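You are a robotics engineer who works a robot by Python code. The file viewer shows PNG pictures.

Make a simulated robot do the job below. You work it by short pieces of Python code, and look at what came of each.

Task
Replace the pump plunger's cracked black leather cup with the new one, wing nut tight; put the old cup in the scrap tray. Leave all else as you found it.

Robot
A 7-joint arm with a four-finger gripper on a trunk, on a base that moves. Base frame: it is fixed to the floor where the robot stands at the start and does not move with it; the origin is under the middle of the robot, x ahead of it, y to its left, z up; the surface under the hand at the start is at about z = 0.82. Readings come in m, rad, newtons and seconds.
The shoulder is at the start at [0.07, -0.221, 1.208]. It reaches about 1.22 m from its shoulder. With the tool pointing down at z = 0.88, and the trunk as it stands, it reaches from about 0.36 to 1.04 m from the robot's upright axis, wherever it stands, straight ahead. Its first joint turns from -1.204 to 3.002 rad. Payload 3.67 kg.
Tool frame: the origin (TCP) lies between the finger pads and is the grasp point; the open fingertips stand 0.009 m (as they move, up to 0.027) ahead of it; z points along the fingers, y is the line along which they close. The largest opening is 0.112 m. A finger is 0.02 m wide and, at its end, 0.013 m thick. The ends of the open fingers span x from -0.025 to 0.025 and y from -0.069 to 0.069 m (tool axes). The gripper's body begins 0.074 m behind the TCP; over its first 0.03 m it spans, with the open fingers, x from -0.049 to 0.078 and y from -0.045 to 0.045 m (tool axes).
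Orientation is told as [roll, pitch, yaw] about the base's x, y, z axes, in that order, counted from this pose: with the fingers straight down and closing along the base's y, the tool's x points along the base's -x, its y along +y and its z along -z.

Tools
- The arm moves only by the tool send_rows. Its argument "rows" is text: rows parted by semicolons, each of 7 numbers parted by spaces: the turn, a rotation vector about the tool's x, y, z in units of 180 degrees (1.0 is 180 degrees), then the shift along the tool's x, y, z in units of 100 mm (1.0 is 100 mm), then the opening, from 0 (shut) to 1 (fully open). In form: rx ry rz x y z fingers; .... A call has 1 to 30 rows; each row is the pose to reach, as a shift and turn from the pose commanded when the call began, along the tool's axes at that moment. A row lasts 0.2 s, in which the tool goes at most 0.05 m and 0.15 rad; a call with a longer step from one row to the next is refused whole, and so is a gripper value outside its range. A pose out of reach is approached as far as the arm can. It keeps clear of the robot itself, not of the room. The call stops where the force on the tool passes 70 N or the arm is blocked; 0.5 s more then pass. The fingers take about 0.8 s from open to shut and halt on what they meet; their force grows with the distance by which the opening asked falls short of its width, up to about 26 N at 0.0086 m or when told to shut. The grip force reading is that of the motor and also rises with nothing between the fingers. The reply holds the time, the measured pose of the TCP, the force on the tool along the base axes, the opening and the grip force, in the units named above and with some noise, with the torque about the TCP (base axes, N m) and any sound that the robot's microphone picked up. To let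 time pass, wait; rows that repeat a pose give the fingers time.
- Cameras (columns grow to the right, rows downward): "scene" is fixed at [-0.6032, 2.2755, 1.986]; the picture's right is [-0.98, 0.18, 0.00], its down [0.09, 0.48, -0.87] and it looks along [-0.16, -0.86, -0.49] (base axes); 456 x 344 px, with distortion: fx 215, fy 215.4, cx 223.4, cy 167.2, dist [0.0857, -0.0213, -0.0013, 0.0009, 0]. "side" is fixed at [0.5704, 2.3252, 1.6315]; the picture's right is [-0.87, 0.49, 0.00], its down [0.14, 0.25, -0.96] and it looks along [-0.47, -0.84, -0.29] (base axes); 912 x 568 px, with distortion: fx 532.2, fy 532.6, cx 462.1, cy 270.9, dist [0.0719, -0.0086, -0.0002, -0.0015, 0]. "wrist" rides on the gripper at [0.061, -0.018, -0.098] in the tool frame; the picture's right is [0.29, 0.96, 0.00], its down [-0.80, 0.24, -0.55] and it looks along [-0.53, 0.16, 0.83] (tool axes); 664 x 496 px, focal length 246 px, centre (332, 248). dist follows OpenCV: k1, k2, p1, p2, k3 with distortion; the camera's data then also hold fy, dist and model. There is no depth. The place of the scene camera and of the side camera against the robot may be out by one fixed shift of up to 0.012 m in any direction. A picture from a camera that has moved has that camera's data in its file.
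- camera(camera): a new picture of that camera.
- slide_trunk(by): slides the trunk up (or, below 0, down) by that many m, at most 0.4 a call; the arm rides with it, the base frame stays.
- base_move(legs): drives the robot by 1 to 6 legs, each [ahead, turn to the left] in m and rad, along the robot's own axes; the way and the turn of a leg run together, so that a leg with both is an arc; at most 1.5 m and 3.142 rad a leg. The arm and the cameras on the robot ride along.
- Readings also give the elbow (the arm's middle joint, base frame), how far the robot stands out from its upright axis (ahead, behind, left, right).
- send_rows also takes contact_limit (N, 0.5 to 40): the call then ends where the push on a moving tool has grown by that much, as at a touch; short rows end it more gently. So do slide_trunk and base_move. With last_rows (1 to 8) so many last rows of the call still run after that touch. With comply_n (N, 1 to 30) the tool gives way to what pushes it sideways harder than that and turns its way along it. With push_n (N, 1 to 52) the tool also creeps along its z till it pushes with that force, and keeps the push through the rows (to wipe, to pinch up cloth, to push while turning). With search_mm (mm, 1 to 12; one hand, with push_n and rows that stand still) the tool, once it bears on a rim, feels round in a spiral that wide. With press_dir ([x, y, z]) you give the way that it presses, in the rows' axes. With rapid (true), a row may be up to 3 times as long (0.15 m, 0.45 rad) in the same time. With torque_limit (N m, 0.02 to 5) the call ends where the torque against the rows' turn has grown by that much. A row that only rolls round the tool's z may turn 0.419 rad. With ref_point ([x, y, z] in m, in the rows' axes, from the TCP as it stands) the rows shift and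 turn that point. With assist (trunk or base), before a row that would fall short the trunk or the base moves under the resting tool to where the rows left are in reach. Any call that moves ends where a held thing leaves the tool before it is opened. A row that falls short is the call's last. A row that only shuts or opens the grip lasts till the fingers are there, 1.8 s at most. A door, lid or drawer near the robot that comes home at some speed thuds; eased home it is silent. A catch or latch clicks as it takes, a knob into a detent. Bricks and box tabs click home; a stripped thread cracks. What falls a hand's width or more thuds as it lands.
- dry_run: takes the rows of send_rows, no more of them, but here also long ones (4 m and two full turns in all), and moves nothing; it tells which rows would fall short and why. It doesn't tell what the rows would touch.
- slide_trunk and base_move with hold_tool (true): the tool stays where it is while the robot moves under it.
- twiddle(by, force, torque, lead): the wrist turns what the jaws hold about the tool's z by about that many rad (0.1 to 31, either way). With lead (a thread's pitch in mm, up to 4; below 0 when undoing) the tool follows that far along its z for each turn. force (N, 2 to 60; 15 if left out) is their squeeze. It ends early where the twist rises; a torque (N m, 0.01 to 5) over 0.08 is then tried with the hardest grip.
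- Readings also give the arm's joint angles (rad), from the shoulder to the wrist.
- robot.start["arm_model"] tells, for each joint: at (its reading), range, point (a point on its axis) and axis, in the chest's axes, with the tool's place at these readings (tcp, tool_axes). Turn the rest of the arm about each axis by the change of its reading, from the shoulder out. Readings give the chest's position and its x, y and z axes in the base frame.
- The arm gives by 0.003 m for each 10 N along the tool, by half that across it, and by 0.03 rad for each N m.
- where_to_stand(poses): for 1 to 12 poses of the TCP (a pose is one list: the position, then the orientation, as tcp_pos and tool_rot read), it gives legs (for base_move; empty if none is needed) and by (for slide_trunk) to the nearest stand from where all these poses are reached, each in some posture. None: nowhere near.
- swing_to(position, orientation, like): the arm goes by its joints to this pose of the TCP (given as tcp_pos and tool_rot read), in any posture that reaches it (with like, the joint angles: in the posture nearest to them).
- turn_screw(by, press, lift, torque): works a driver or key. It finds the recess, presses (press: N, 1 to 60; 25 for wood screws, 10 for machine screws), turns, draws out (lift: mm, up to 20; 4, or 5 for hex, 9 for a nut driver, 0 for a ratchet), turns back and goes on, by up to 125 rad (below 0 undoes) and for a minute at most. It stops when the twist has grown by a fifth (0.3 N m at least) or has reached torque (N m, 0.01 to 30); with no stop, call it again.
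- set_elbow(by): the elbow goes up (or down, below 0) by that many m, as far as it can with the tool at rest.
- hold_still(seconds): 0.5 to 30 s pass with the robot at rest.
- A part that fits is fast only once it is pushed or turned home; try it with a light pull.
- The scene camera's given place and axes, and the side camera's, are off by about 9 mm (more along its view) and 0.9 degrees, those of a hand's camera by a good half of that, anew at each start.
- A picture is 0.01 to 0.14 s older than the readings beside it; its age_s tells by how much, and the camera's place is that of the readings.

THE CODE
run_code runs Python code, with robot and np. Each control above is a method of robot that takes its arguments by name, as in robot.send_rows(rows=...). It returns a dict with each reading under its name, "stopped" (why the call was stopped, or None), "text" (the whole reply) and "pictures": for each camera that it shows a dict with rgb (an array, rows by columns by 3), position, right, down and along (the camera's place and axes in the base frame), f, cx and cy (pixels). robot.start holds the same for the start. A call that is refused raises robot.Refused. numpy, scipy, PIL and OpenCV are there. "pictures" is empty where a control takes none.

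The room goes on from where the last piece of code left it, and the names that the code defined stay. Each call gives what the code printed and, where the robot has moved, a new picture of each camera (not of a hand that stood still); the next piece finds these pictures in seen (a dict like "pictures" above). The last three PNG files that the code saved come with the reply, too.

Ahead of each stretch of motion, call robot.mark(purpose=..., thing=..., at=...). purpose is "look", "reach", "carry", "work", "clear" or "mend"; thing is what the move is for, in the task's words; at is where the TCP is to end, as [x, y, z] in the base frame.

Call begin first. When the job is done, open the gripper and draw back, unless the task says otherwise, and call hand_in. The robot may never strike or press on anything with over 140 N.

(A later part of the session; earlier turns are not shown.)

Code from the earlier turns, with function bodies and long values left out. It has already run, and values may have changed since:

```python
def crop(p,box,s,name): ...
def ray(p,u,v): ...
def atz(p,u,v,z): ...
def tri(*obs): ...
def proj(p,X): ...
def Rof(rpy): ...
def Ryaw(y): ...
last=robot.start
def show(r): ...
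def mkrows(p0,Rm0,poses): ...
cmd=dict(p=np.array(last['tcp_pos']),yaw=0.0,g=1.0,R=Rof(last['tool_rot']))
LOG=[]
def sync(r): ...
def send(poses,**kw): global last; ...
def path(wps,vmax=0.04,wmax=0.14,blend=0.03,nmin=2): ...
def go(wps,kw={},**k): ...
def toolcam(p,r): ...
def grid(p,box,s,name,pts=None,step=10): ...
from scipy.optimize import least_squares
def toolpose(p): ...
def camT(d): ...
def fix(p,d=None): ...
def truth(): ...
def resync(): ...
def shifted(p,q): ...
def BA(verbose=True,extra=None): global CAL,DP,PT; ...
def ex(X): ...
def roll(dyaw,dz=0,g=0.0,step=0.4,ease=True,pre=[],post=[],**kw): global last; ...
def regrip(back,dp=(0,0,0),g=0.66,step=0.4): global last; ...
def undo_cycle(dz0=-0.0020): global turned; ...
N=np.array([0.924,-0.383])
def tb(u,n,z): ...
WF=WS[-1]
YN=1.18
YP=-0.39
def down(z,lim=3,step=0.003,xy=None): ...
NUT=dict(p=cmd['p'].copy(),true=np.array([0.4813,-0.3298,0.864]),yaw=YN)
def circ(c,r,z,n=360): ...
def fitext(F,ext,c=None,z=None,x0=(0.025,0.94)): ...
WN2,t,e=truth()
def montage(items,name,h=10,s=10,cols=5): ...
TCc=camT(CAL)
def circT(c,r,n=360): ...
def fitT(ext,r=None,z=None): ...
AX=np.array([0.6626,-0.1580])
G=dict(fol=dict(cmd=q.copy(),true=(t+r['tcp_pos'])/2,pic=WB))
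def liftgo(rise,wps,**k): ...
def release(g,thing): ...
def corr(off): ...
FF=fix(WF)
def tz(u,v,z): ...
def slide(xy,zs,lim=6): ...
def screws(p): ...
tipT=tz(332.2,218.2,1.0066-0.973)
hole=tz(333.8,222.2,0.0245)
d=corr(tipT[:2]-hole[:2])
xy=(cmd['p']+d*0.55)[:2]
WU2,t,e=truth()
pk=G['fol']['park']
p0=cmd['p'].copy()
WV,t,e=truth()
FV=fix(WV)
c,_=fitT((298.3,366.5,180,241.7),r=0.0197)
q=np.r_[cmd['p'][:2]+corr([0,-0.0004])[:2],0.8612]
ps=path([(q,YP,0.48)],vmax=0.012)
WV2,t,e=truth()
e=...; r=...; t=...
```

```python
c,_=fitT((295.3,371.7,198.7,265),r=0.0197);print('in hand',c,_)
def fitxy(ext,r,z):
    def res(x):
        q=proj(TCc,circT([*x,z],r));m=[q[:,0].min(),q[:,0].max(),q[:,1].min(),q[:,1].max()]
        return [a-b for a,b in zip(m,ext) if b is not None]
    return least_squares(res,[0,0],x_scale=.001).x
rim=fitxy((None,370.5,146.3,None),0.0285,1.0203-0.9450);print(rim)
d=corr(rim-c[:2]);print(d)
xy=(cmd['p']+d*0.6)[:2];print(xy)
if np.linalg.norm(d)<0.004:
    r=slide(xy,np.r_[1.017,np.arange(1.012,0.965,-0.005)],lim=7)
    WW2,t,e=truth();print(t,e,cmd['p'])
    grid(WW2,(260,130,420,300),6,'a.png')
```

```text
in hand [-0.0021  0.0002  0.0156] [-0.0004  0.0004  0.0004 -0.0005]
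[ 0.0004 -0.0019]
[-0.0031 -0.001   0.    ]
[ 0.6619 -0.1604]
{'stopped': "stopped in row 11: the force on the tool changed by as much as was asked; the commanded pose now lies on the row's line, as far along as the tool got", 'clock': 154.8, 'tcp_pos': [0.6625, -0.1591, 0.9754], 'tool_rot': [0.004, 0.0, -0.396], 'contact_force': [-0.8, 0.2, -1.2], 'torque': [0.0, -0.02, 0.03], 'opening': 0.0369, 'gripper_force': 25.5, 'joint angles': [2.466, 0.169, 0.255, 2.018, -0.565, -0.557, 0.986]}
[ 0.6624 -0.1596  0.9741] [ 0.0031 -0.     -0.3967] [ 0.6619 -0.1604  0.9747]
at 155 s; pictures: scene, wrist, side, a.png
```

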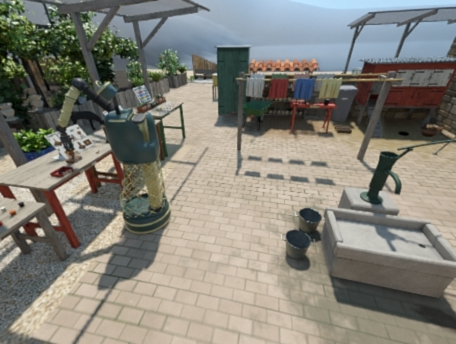

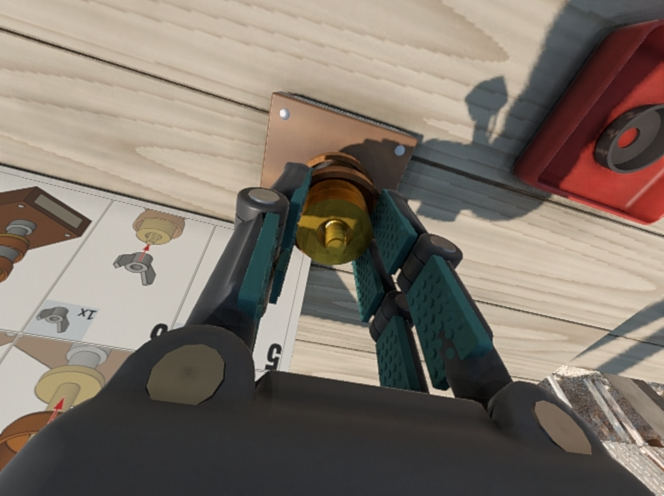

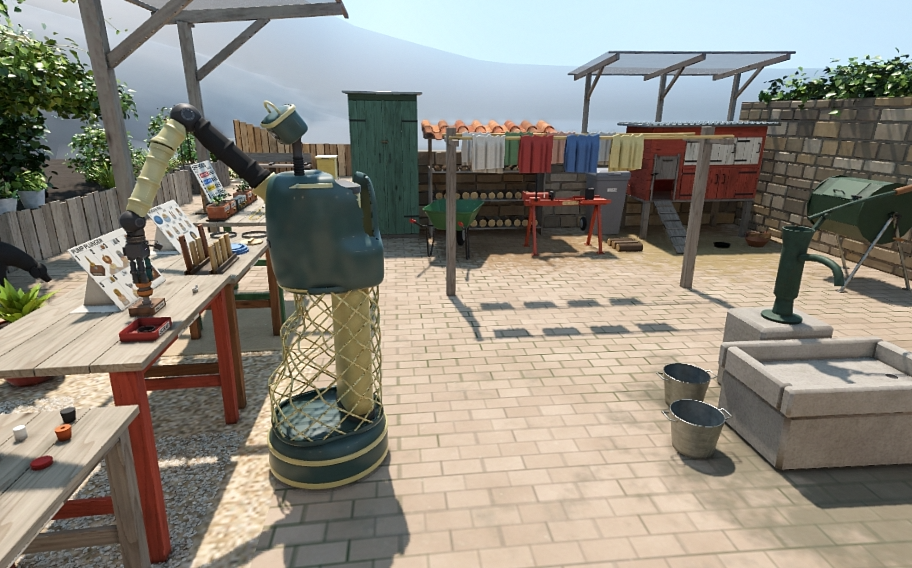

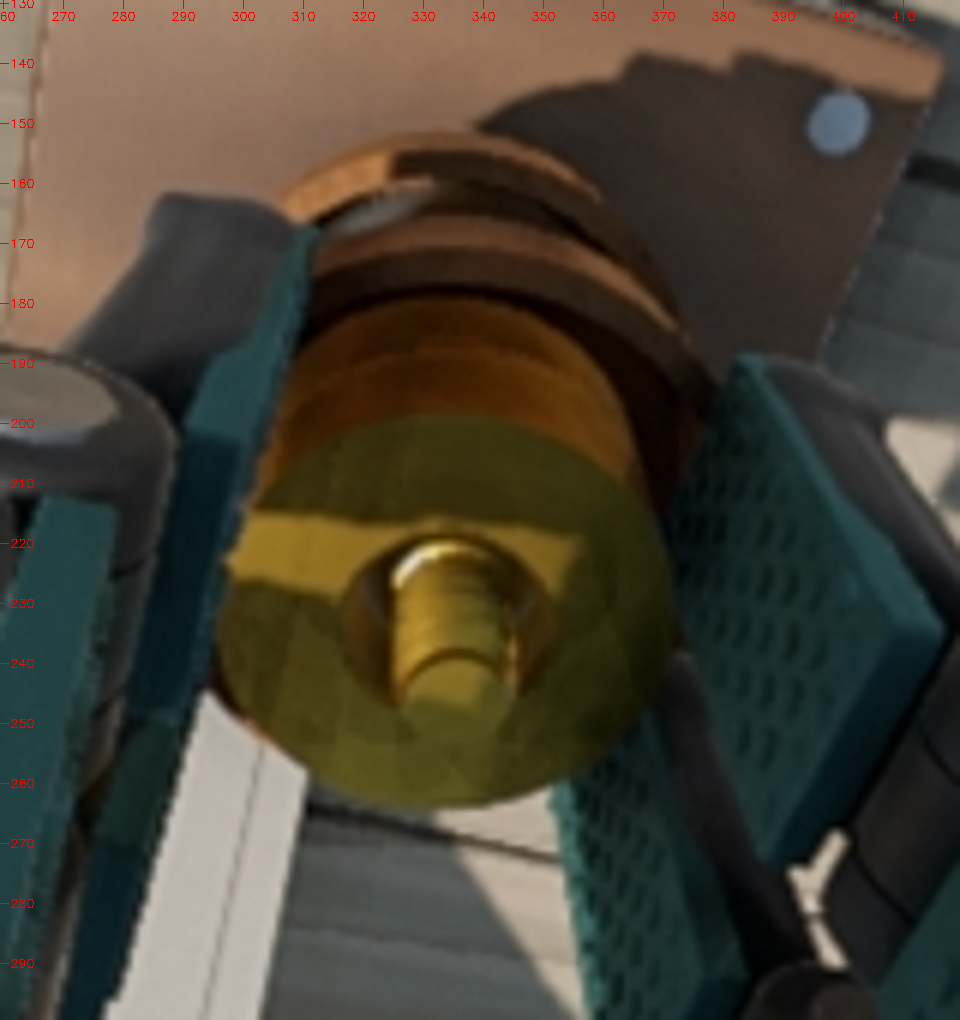

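```python
WW3,t,e=release(0.48,'brass follower')
pk=NUT['p'];p0=cmd['p'].copy()
robot.mark(purpose='reach',thing='wing nut',at=NUT['true'].tolist())
r=go([((*p0[:2],1.025),YP,0.48),(tb(-0.17,-0.075,0.99),0.75,0.36),((*pk[:2],0.92),YN,0.3),((*pk[:2],0.888),YN,0.3)],blend=0.035)
WX,t,e=truth();print(t,e);print(r['text'])
grid(WX,(280,140,400,280),7,'a.png')
grid(WN2,(280,150,400,290),7,'b.png')
```

```text
{'stopped': None, 'clock': 155.4, 'tcp_pos': [0.6628, -0.1594, 0.9751], 'tool_rot': [0.002, 0.0, -0.396], 'contact_force': [0.1, -0.2, -0.8], 'torque': [-0.01, 0.0, 0.04], 'opening': 0.0539, 'gripper_force': 0.1, 'joint angles': [2.466, 0.169, 0.255, 2.018, -0.565, -0.557, 0.986]}
{'stopped': None, 'clock': 159.1, 'tcp_pos': [0.48, -0.3301, 0.8866], 'tool_rot': [-0.001, -0.005, 1.174], 'contact_force': [-0.3, 0.4, 0.3], 'torque': [-0.01, 0.04, 0.0], 'opening': 0.0334, 'gripper_force': 0.0, 'joint angles': [2.515, 0.604, 0.002, 2.393, -1.52, -0.473, -0.047]}
[ 0.482  -0.3293  0.8874] [-0.0011 -0.007   1.175 ]
clock: 159.1
tcp_pos: [0.48, -0.3301, 0.8866]
tool_rot: [-0.001, -0.005, 1.174]
contact_force: [-0.3, 0.4, 0.3]
torque: [-0.01, 0.04, 0.0]
opening: 0.0334
gripper_force: 0.0
joint angles: [2.515, 0.604, 0.002, 2.393, -1.52, -0.473, -0.047]
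elbow: [0.3509, -0.5137, 1.5321]
joints allow a turn about the tool's z of: [5.76, -2.967]
trunk travel left (down, up): [-0.656, 0.184]
robot x, y, heading: [0.0011, -0.0008, 0.001]
stands out: [0.543, 0.28, 0.3, 0.609]
chest position: [-0.0004, 0.0002, 1.2079]
chest axes: [[1.0, -0.0001, -0.0001], [0.0001, 1.0, 0.0005], [0.0001, -0.0005, 1.0]]
at 159 s; pictures: scene, wrist, side, a.png, b.png
```

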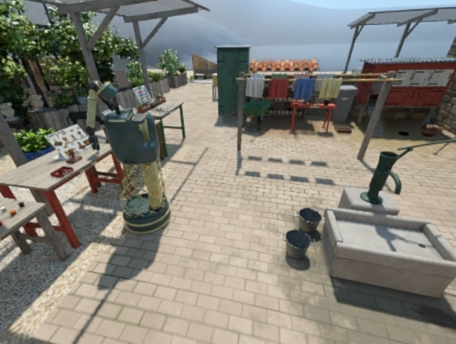

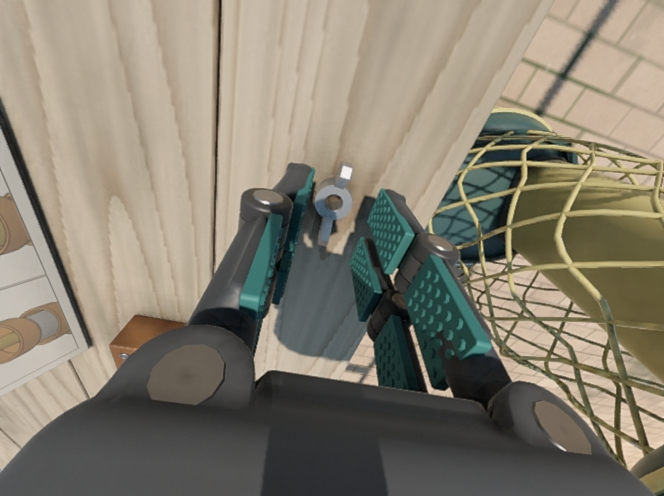

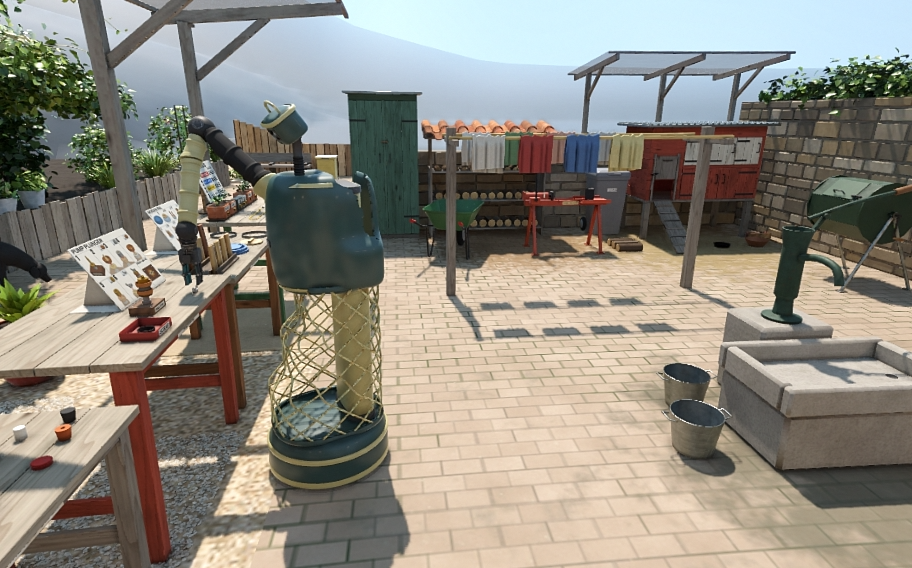

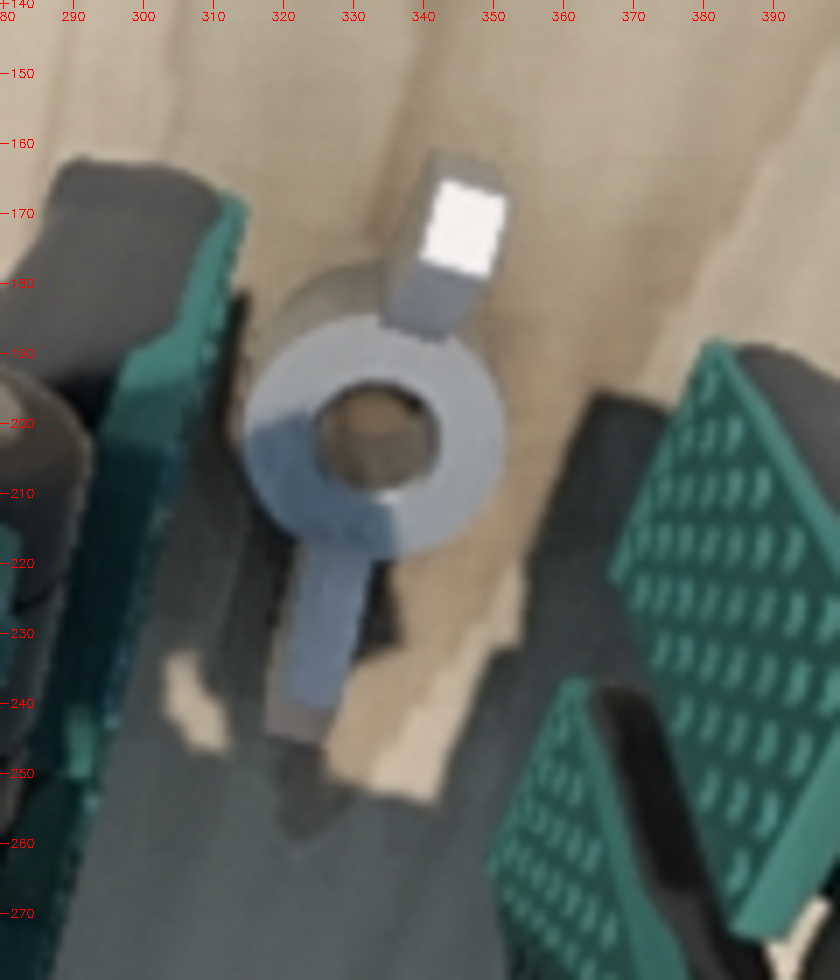

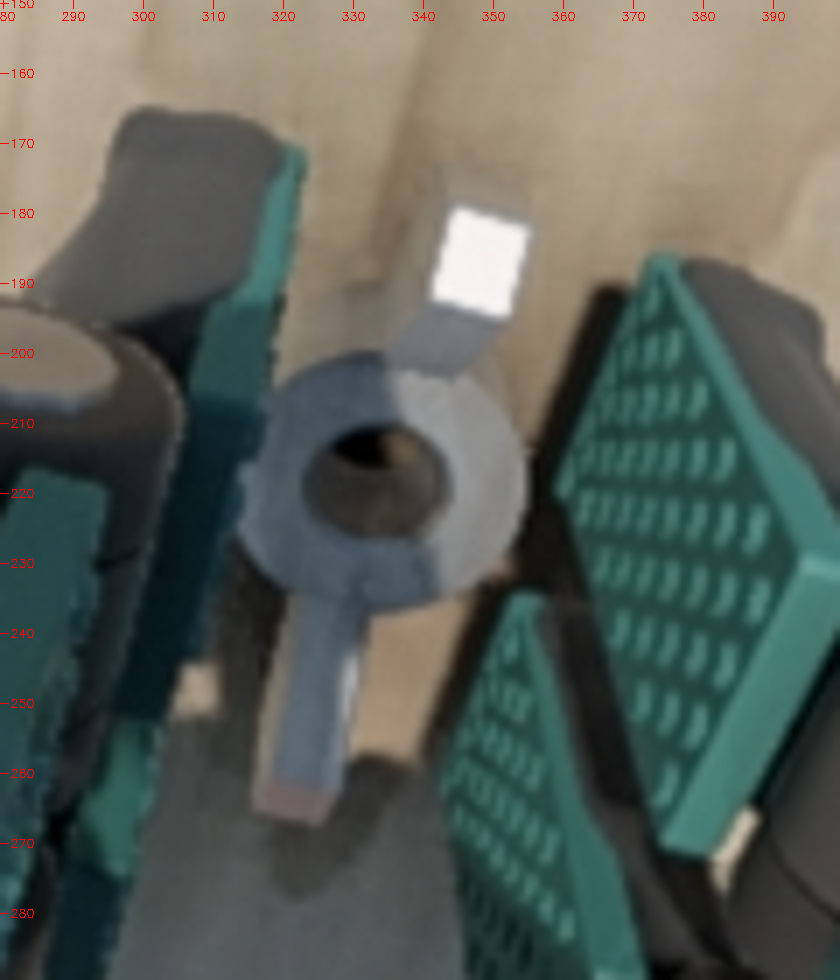

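```python
a=tz(333.2,218.5,0.030);b=tz(333.3,202,0.030+0.887-0.8645);print(a,b)
d=corr(b[:2]);print(d)
q=np.r_[(cmd['p']+d*0.7)[:2],0.8642]
r=go([(q,YN-0.005,0.2)],vmax=0.012)
WX2,t,e=truth();print(t,e)
grid(WX2,(280,150,400,290),7,'a.png',proj(TCc,[(0,0,0.03)]))
```

```text
[-0.0001 -0.0004  0.03  ] [ 0.0004 -0.0002  0.0525]
[-0.     -0.0005  0.    ]
{'stopped': None, 'clock': 160.8, 'tcp_pos': [0.481, -0.3297, 0.8626], 'tool_rot': [-0.002, 0.0, 1.166], 'contact_force': [-0.5, 1.7, -0.2], 'torque': [-0.01, 0.01, 0.02], 'opening': 0.0228, 'gripper_force': 0.0, 'joint angles': [2.45, 0.59, 0.007, 2.379, -1.609, -0.449, 0.047]}
[ 0.4829 -0.3288  0.8621] [-0.0021 -0.001   1.1657]
at 161 s; pictures: scene, wrist, side, a.png
```

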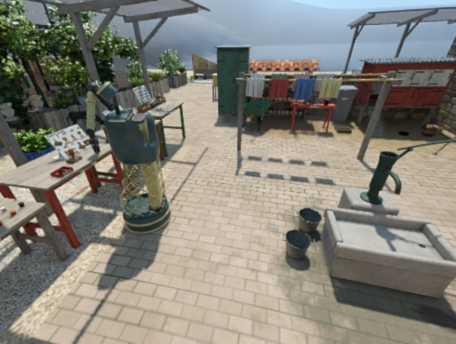

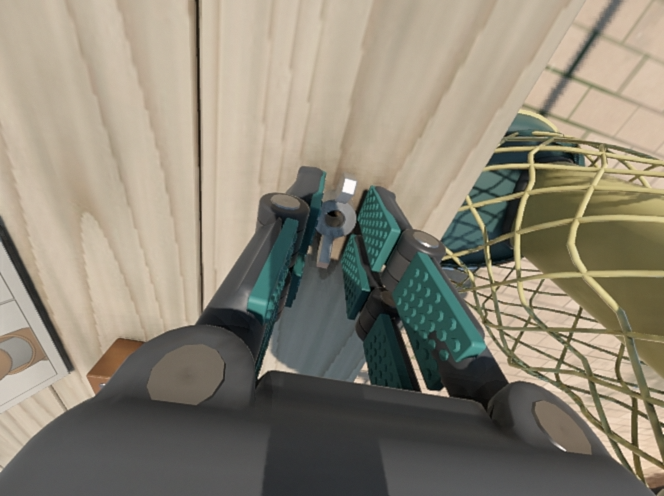

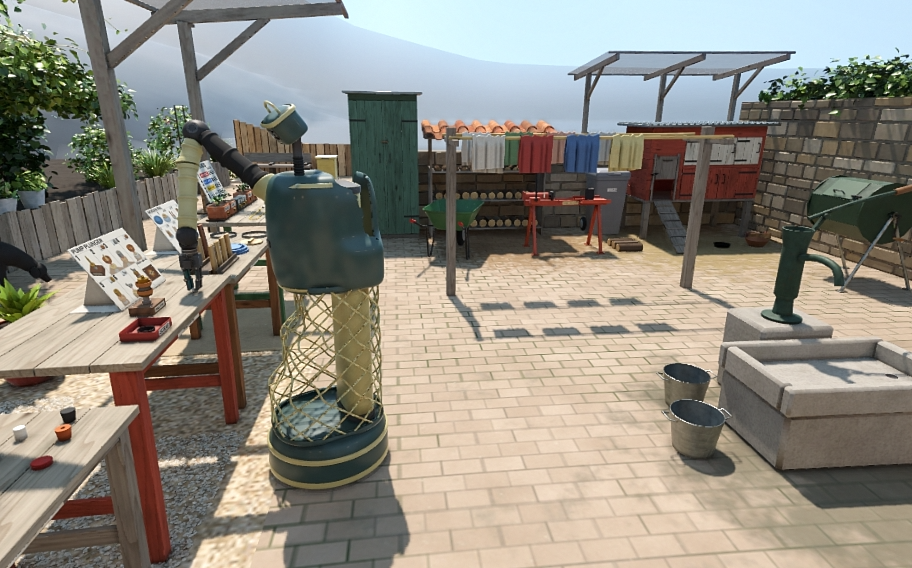

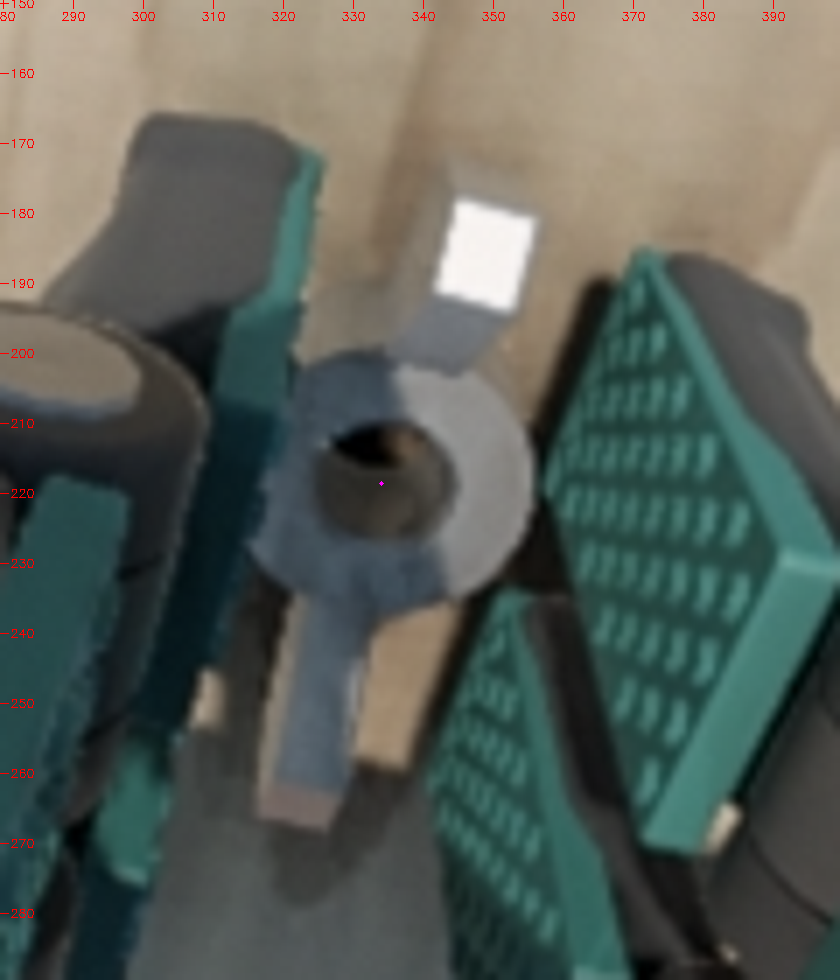

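```python
q=cmd['p']+[0,0,0.0007]
r=send([(q,cmd['yaw'],0.12),(q,cmd['yaw'],0)]);show(r)
WX3,t,e=truth();print(t,e)
grid(WX3,(260,130,410,300),6,'a.png')
if 0.005<r['opening']<0.008:
    AXc=np.array([0.6632,-0.1594]);YS=2.47
    robot.mark(purpose='carry',thing='wing nut',at=[*AX,1.01])
    r=liftgo(0.011,[((*q[:2],0.94),1.25,0),(tb(-0.09,-0.04,1.05),2.1,0),((*AXc,1.05),YS,0),((*AXc,1.022),YS,0)],blend=0.04)
    WY,t,e=truth();print(t,e);print(r['text'])
    FY=fix(WY)
    grid(WY,(260,105,410,275),7,'b.png',np.vstack([proj(FY,circ([0.663,-0.1585],0.0285,0.9452,40))]+[proj(FY,PT[k]) for k in('sFL','sFR','sNL')]))
    grid(WF,(260,105,410,275),7,'c.png',np.vstack([proj(FF,circ([0.663,-0.1585],0.0285,0.9452,40))]+[proj(FF,PT[k]) for k in('sFL','sFR','sNL')]))
```

```text
{'stopped': None, 'clock': 161.6, 'tcp_pos': [0.481, -0.3298, 0.8642], 'tool_rot': [-0.001, -0.002, 1.166], 'contact_force': [0.3, -0.2, 0.0], 'torque': [0.04, 0.01, 0.03], 'opening': 0.006, 'gripper_force': 26.3, 'joint angles': [2.454, 0.592, 0.005, 2.377, -1.6, -0.449, 0.038]}
[ 0.4813 -0.3292  0.8639] [ 0.0018 -0.0034  1.1672]
{'stopped': None, 'clock': 165.1, 'tcp_pos': [0.6626, -0.1583, 1.0221], 'tool_rot': [-0.003, -0.001, 2.46], 'contact_force': [0.6, 0.0, -1.4], 'torque': [0.01, 0.0, -0.03], 'opening': 0.006, 'gripper_force': 25.8, 'joint angles': [2.36, 0.543, 0.621, 2.014, -1.061, -0.942, -1.485]}
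[ 0.6625 -0.1568  1.0219] [-0.0023 -0.003   2.4588]
clock: 165.1
tcp_pos: [0.6626, -0.1583, 1.0221]
tool_rot: [-0.003, -0.001, 2.46]
contact_force: [0.6, 0.0, -1.4]
torque: [0.01, 0.0, -0.03]
opening: 0.006
gripper_force: 25.8
joint angles: [2.36, 0.543, 0.621, 2.014, -1.061, -0.942, -1.485]
elbow: [0.4128, -0.4735, 1.5092]
joints allow a turn about the tool's z of: [4.363, -1.571]
trunk travel left (down, up): [-0.656, 0.184]
robot x, y, heading: [0.0011, -0.0008, 0.001]
stands out: [0.745, 0.28, 0.3, 0.566]
chest position: [-0.0003, 0.0001, 1.2075]
chest axes: [[1.0, 0.0, -0.0002], [0.0, 1.0, 0.0005], [0.0002, -0.0005, 1.0]]
at 165 s; pictures: scene, wrist, side, a.png, b.png, c.png
```

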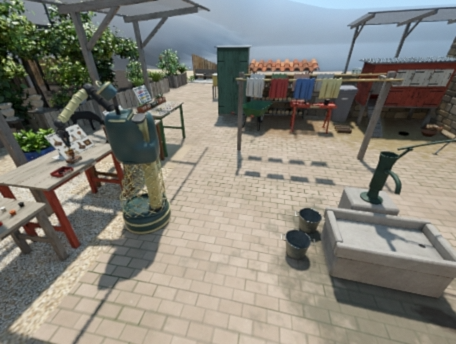

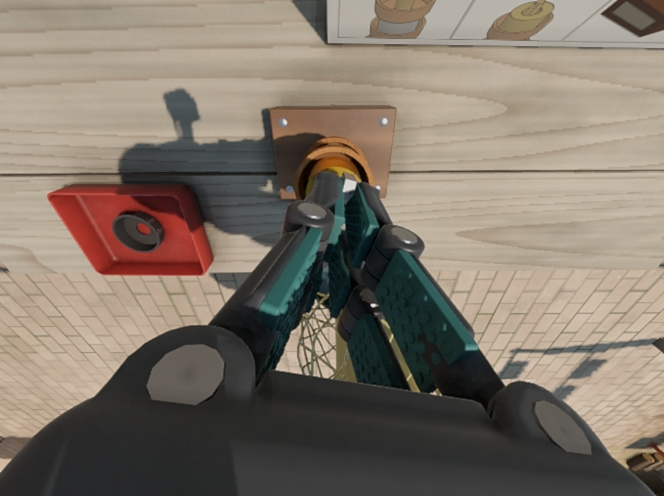

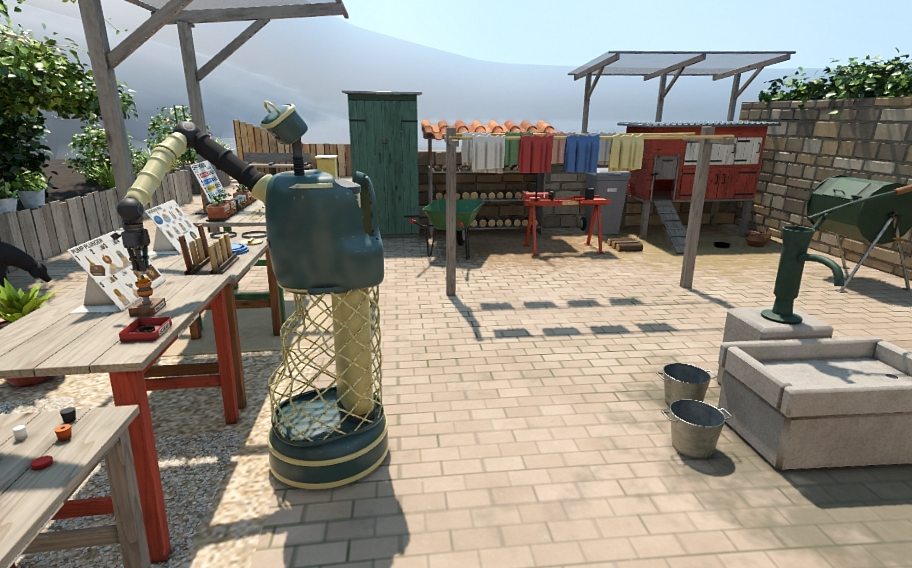

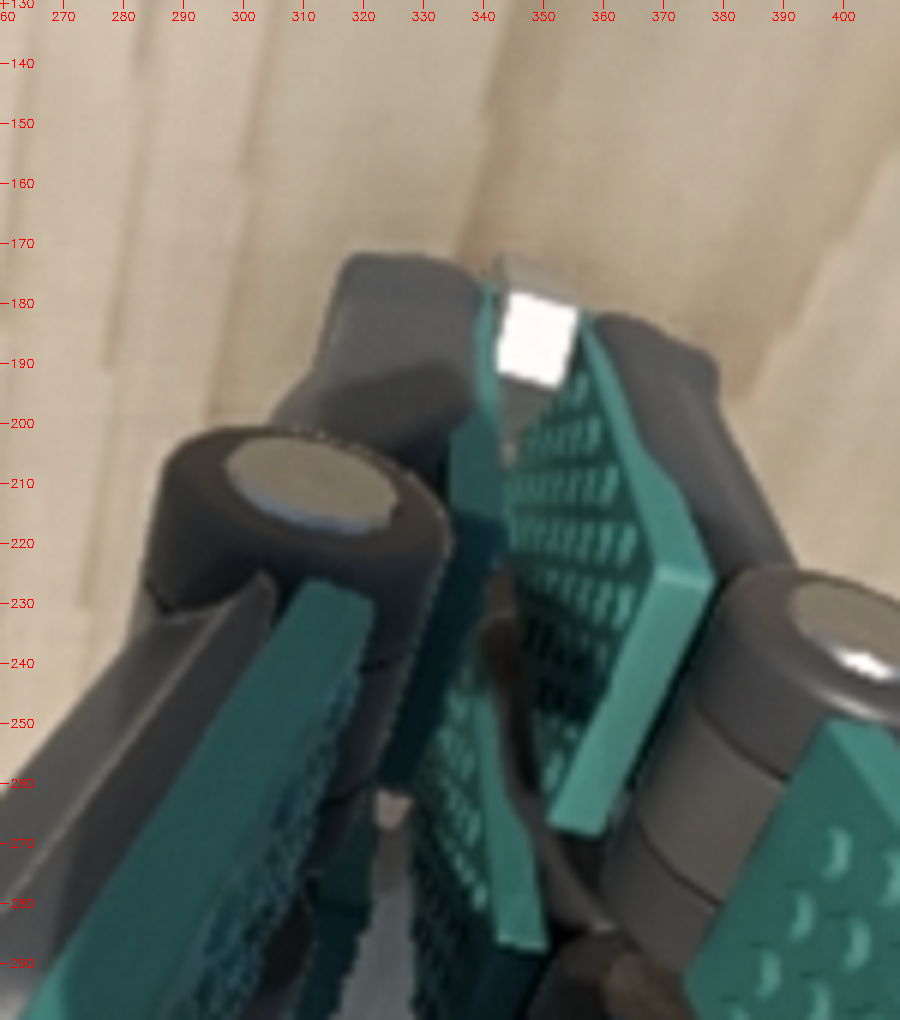

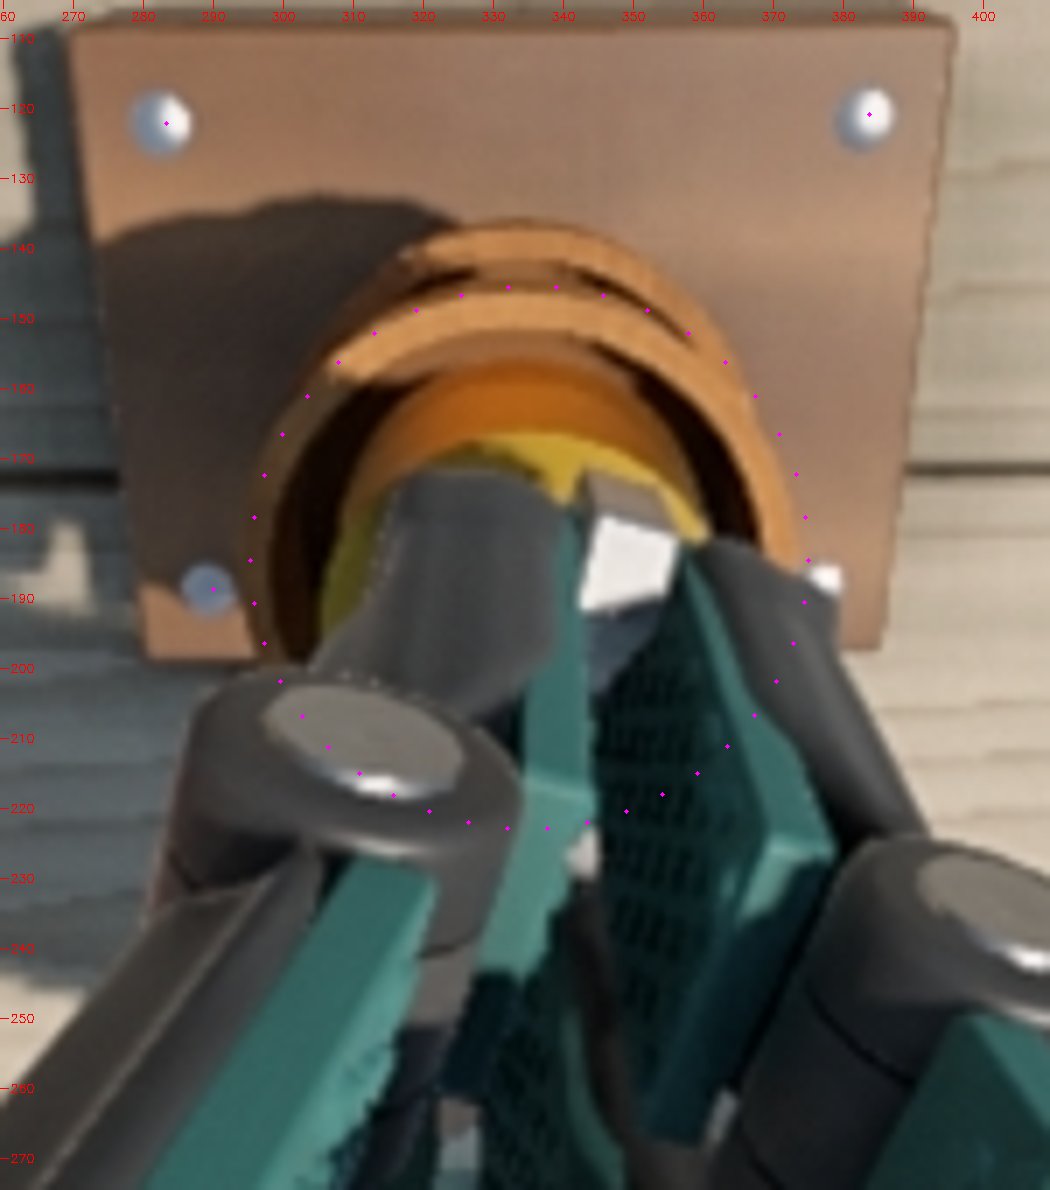

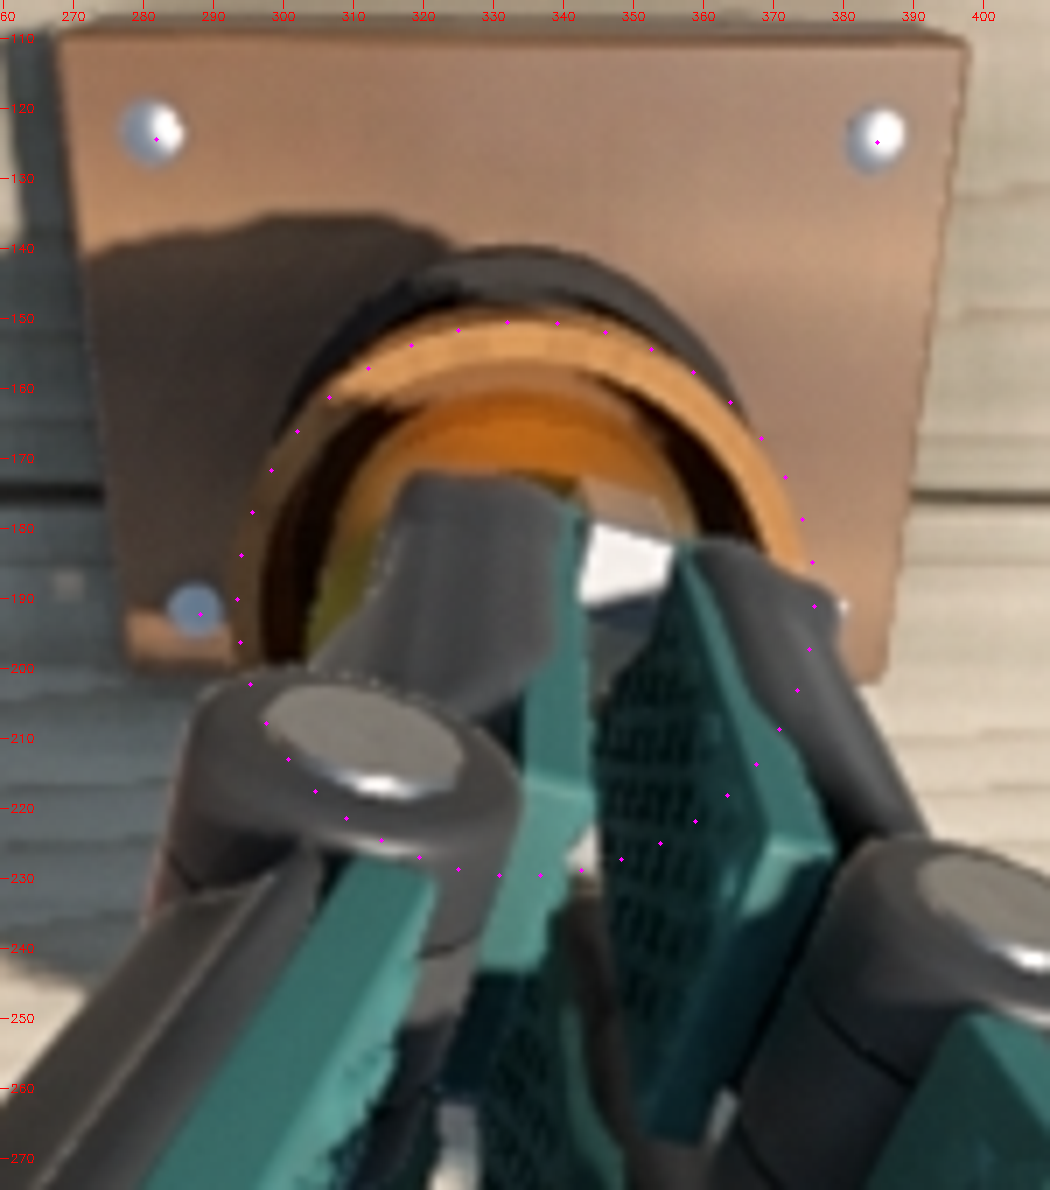

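```python
a=fitxy((294.2,373.8,146.3,None),0.0285,1.022-0.9452);b=fitxy((292.5,375,150.2,None),0.0285,1.0143-0.9452);print(a,b)
d=corr(a-(b+[0.0005,0]));print(d)
xy=(cmd['p']+d*0.6)[:2];print(xy)
if np.linalg.norm(d)<0.003:
    r=slide(xy,np.arange(1.020,1.0035,-0.002),lim=4)
    WY2,t,e=truth();print(t,e,cmd['p'])
    grid(WY2,(260,105,410,275),7,'a.png')
```

```text
[0.0009 0.0006] [0.     0.0006]
[ 0.0003 -0.0003  0.    ]
[ 0.6634 -0.1596]
{'stopped': "stopped in row 7: the force on the tool changed by as much as was asked; the commanded pose now lies on the row's line, as far along as the tool got", 'clock': 166.9, 'tcp_pos': [0.6626, -0.1598, 1.0108], 'tool_rot': [-0.002, -0.003, 2.458], 'contact_force': [-0.6, 1.4, 0.3], 'torque': [0.0, 0.01, -0.03], 'opening': 0.006, 'gripper_force': 25.9, 'joint angles': [2.346, 0.538, 0.611, 2.014, -1.072, -0.925, -1.478]}
[ 0.6638 -0.1566  1.0108] [-0.0009 -0.0033  2.4602] [ 0.6634 -0.1596  1.0108]
at 167 s; pictures: scene, wrist, side, a.png
```

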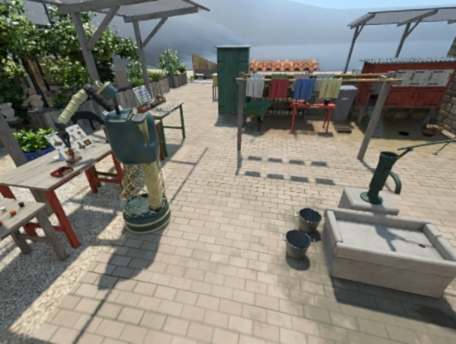

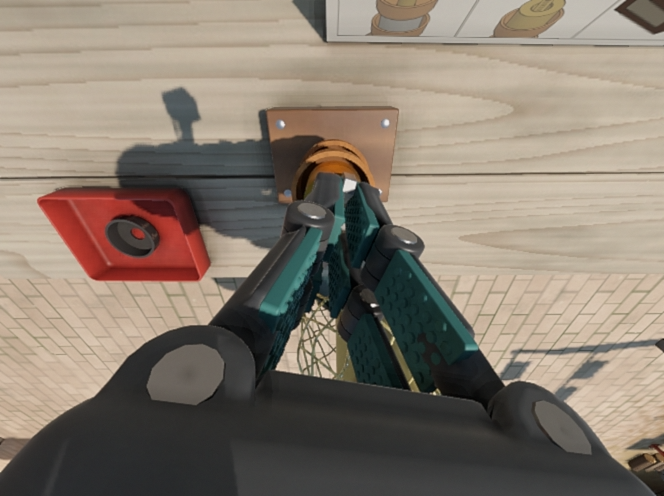

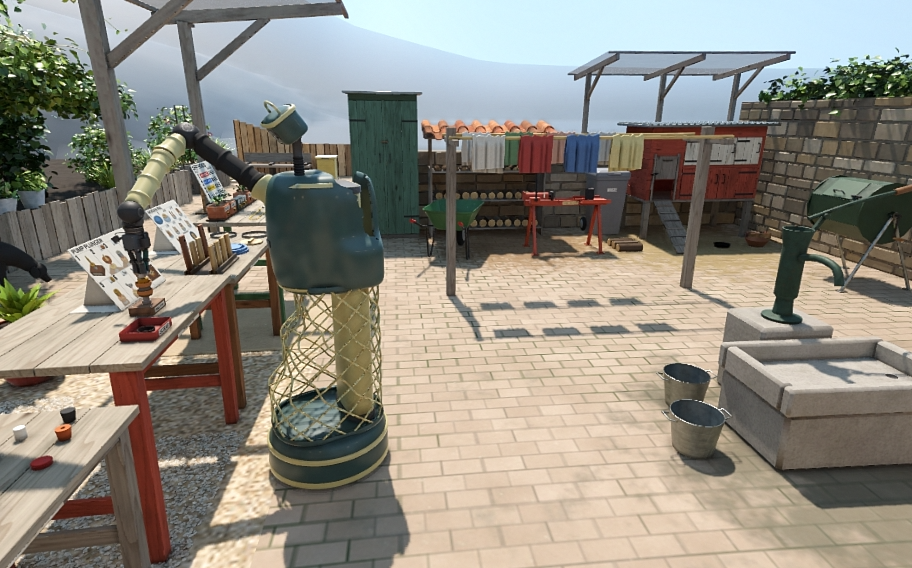

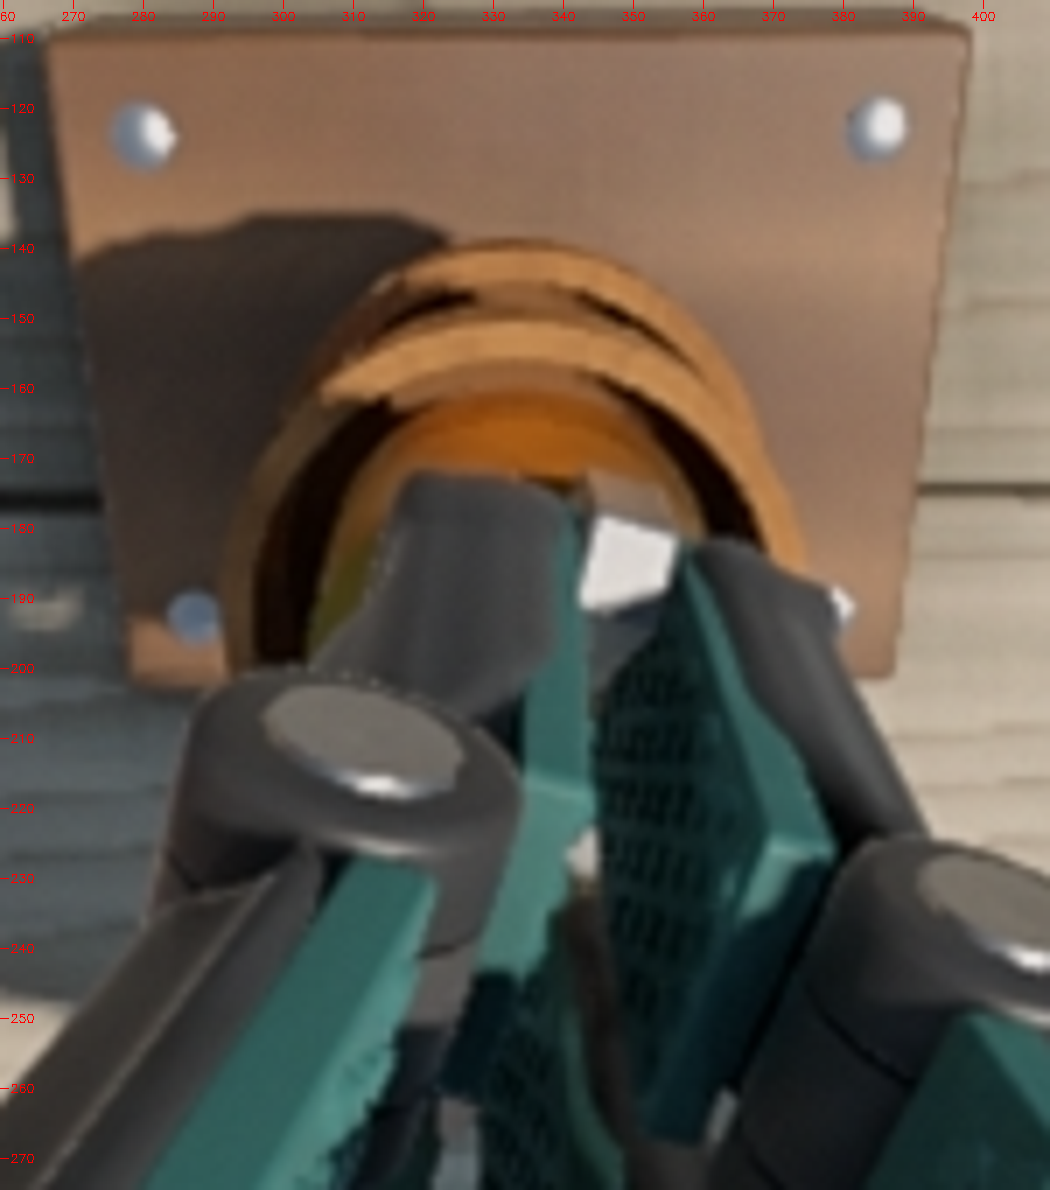

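```python
def screw(dyaw,press,lead=0.0015,step=0.36,tl=0.3):
    global last
    n=1
    while True:
        w=np.array([min(1,(i+1)/2.,(n-i)/2.) for i in range(n)])
        if w.sum()*step>=abs(dyaw)-1e-9: break
        n+=1
    f=np.cumsum(w)/w.sum();dz=lead*abs(dyaw)/2/np.pi
    rows=['0 0 %.5f 0 0 %.5f 0'%(-dyaw*k/np.pi,(press*min(1,(i+1)/2)+dz*k)*10) for i,k in enumerate(f)]
    y_=cmd['yaw']
    r=robot.send_rows(rows='; '.join(rows),torque_limit=tl);last=r;LOG.append(r)
    k=1
    if r['stopped']:
        got=(r['tool_rot'][2]-y_-0.3)%(-2*np.pi)+0.3;k=got/dyaw
    cmd['yaw']=y_+dyaw*k;cmd['p']=cmd['p']-[0,0,press+dz*k];cmd['R']=Ryaw(cmd['yaw']);show(r);return r
robot.mark(purpose='work',thing='wing nut',at=[*AX,1.003])
r=screw(-4.1,0.0016);on=4.1
WZ,t,e=truth();print(t,e,cmd['p'],cmd['yaw']);print(r['text'])
grid(WZ,(260,105,410,275),7,'a.png')
```

```text
{'stopped': None, 'clock': 169.9, 'tcp_pos': [0.6627, -0.158, 1.0091], 'tool_rot': [0.005, -0.001, -1.642], 'contact_force': [-1.9, -2.0, 3.1], 'torque': [-0.06, 0.08, 0.02], 'opening': 0.006, 'gripper_force': 25.2, 'joint angles': [2.571, -0.183, 0.0, 2.016, 0.29, -0.562, 1.494]}
[ 0.6626 -0.159   1.0092] [ 0.0067 -0.0029 -1.6405] [ 0.6634 -0.1596  1.0082] -1.6299999999999994
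clock: 169.9
tcp_pos: [0.6627, -0.158, 1.0091]
tool_rot: [0.005, -0.001, -1.642]
contact_force: [-1.9, -2.0, 3.1]
torque: [-0.06, 0.08, 0.02]
opening: 0.006
gripper_force: 25.2
joint angles: [2.571, -0.183, 0.0, 2.016, 0.29, -0.562, 1.494]
elbow: [0.3786, -0.1245, 1.6199]
joints allow a turn about the tool's z of: [0.175, -5.76]
trunk travel left (down, up): [-0.656, 0.184]
robot x, y, heading: [0.0011, -0.0009, 0.001]
stands out: [0.723, 0.28, 0.3, 0.3]
chest position: [-0.0001, -0.0002, 1.2066]
chest axes: [[1.0, -0.0001, 0.0002], [0.0001, 1.0, 0.0002], [-0.0002, -0.0002, 1.0]]
at 170 s; pictures: scene, wrist, side, a.png
```

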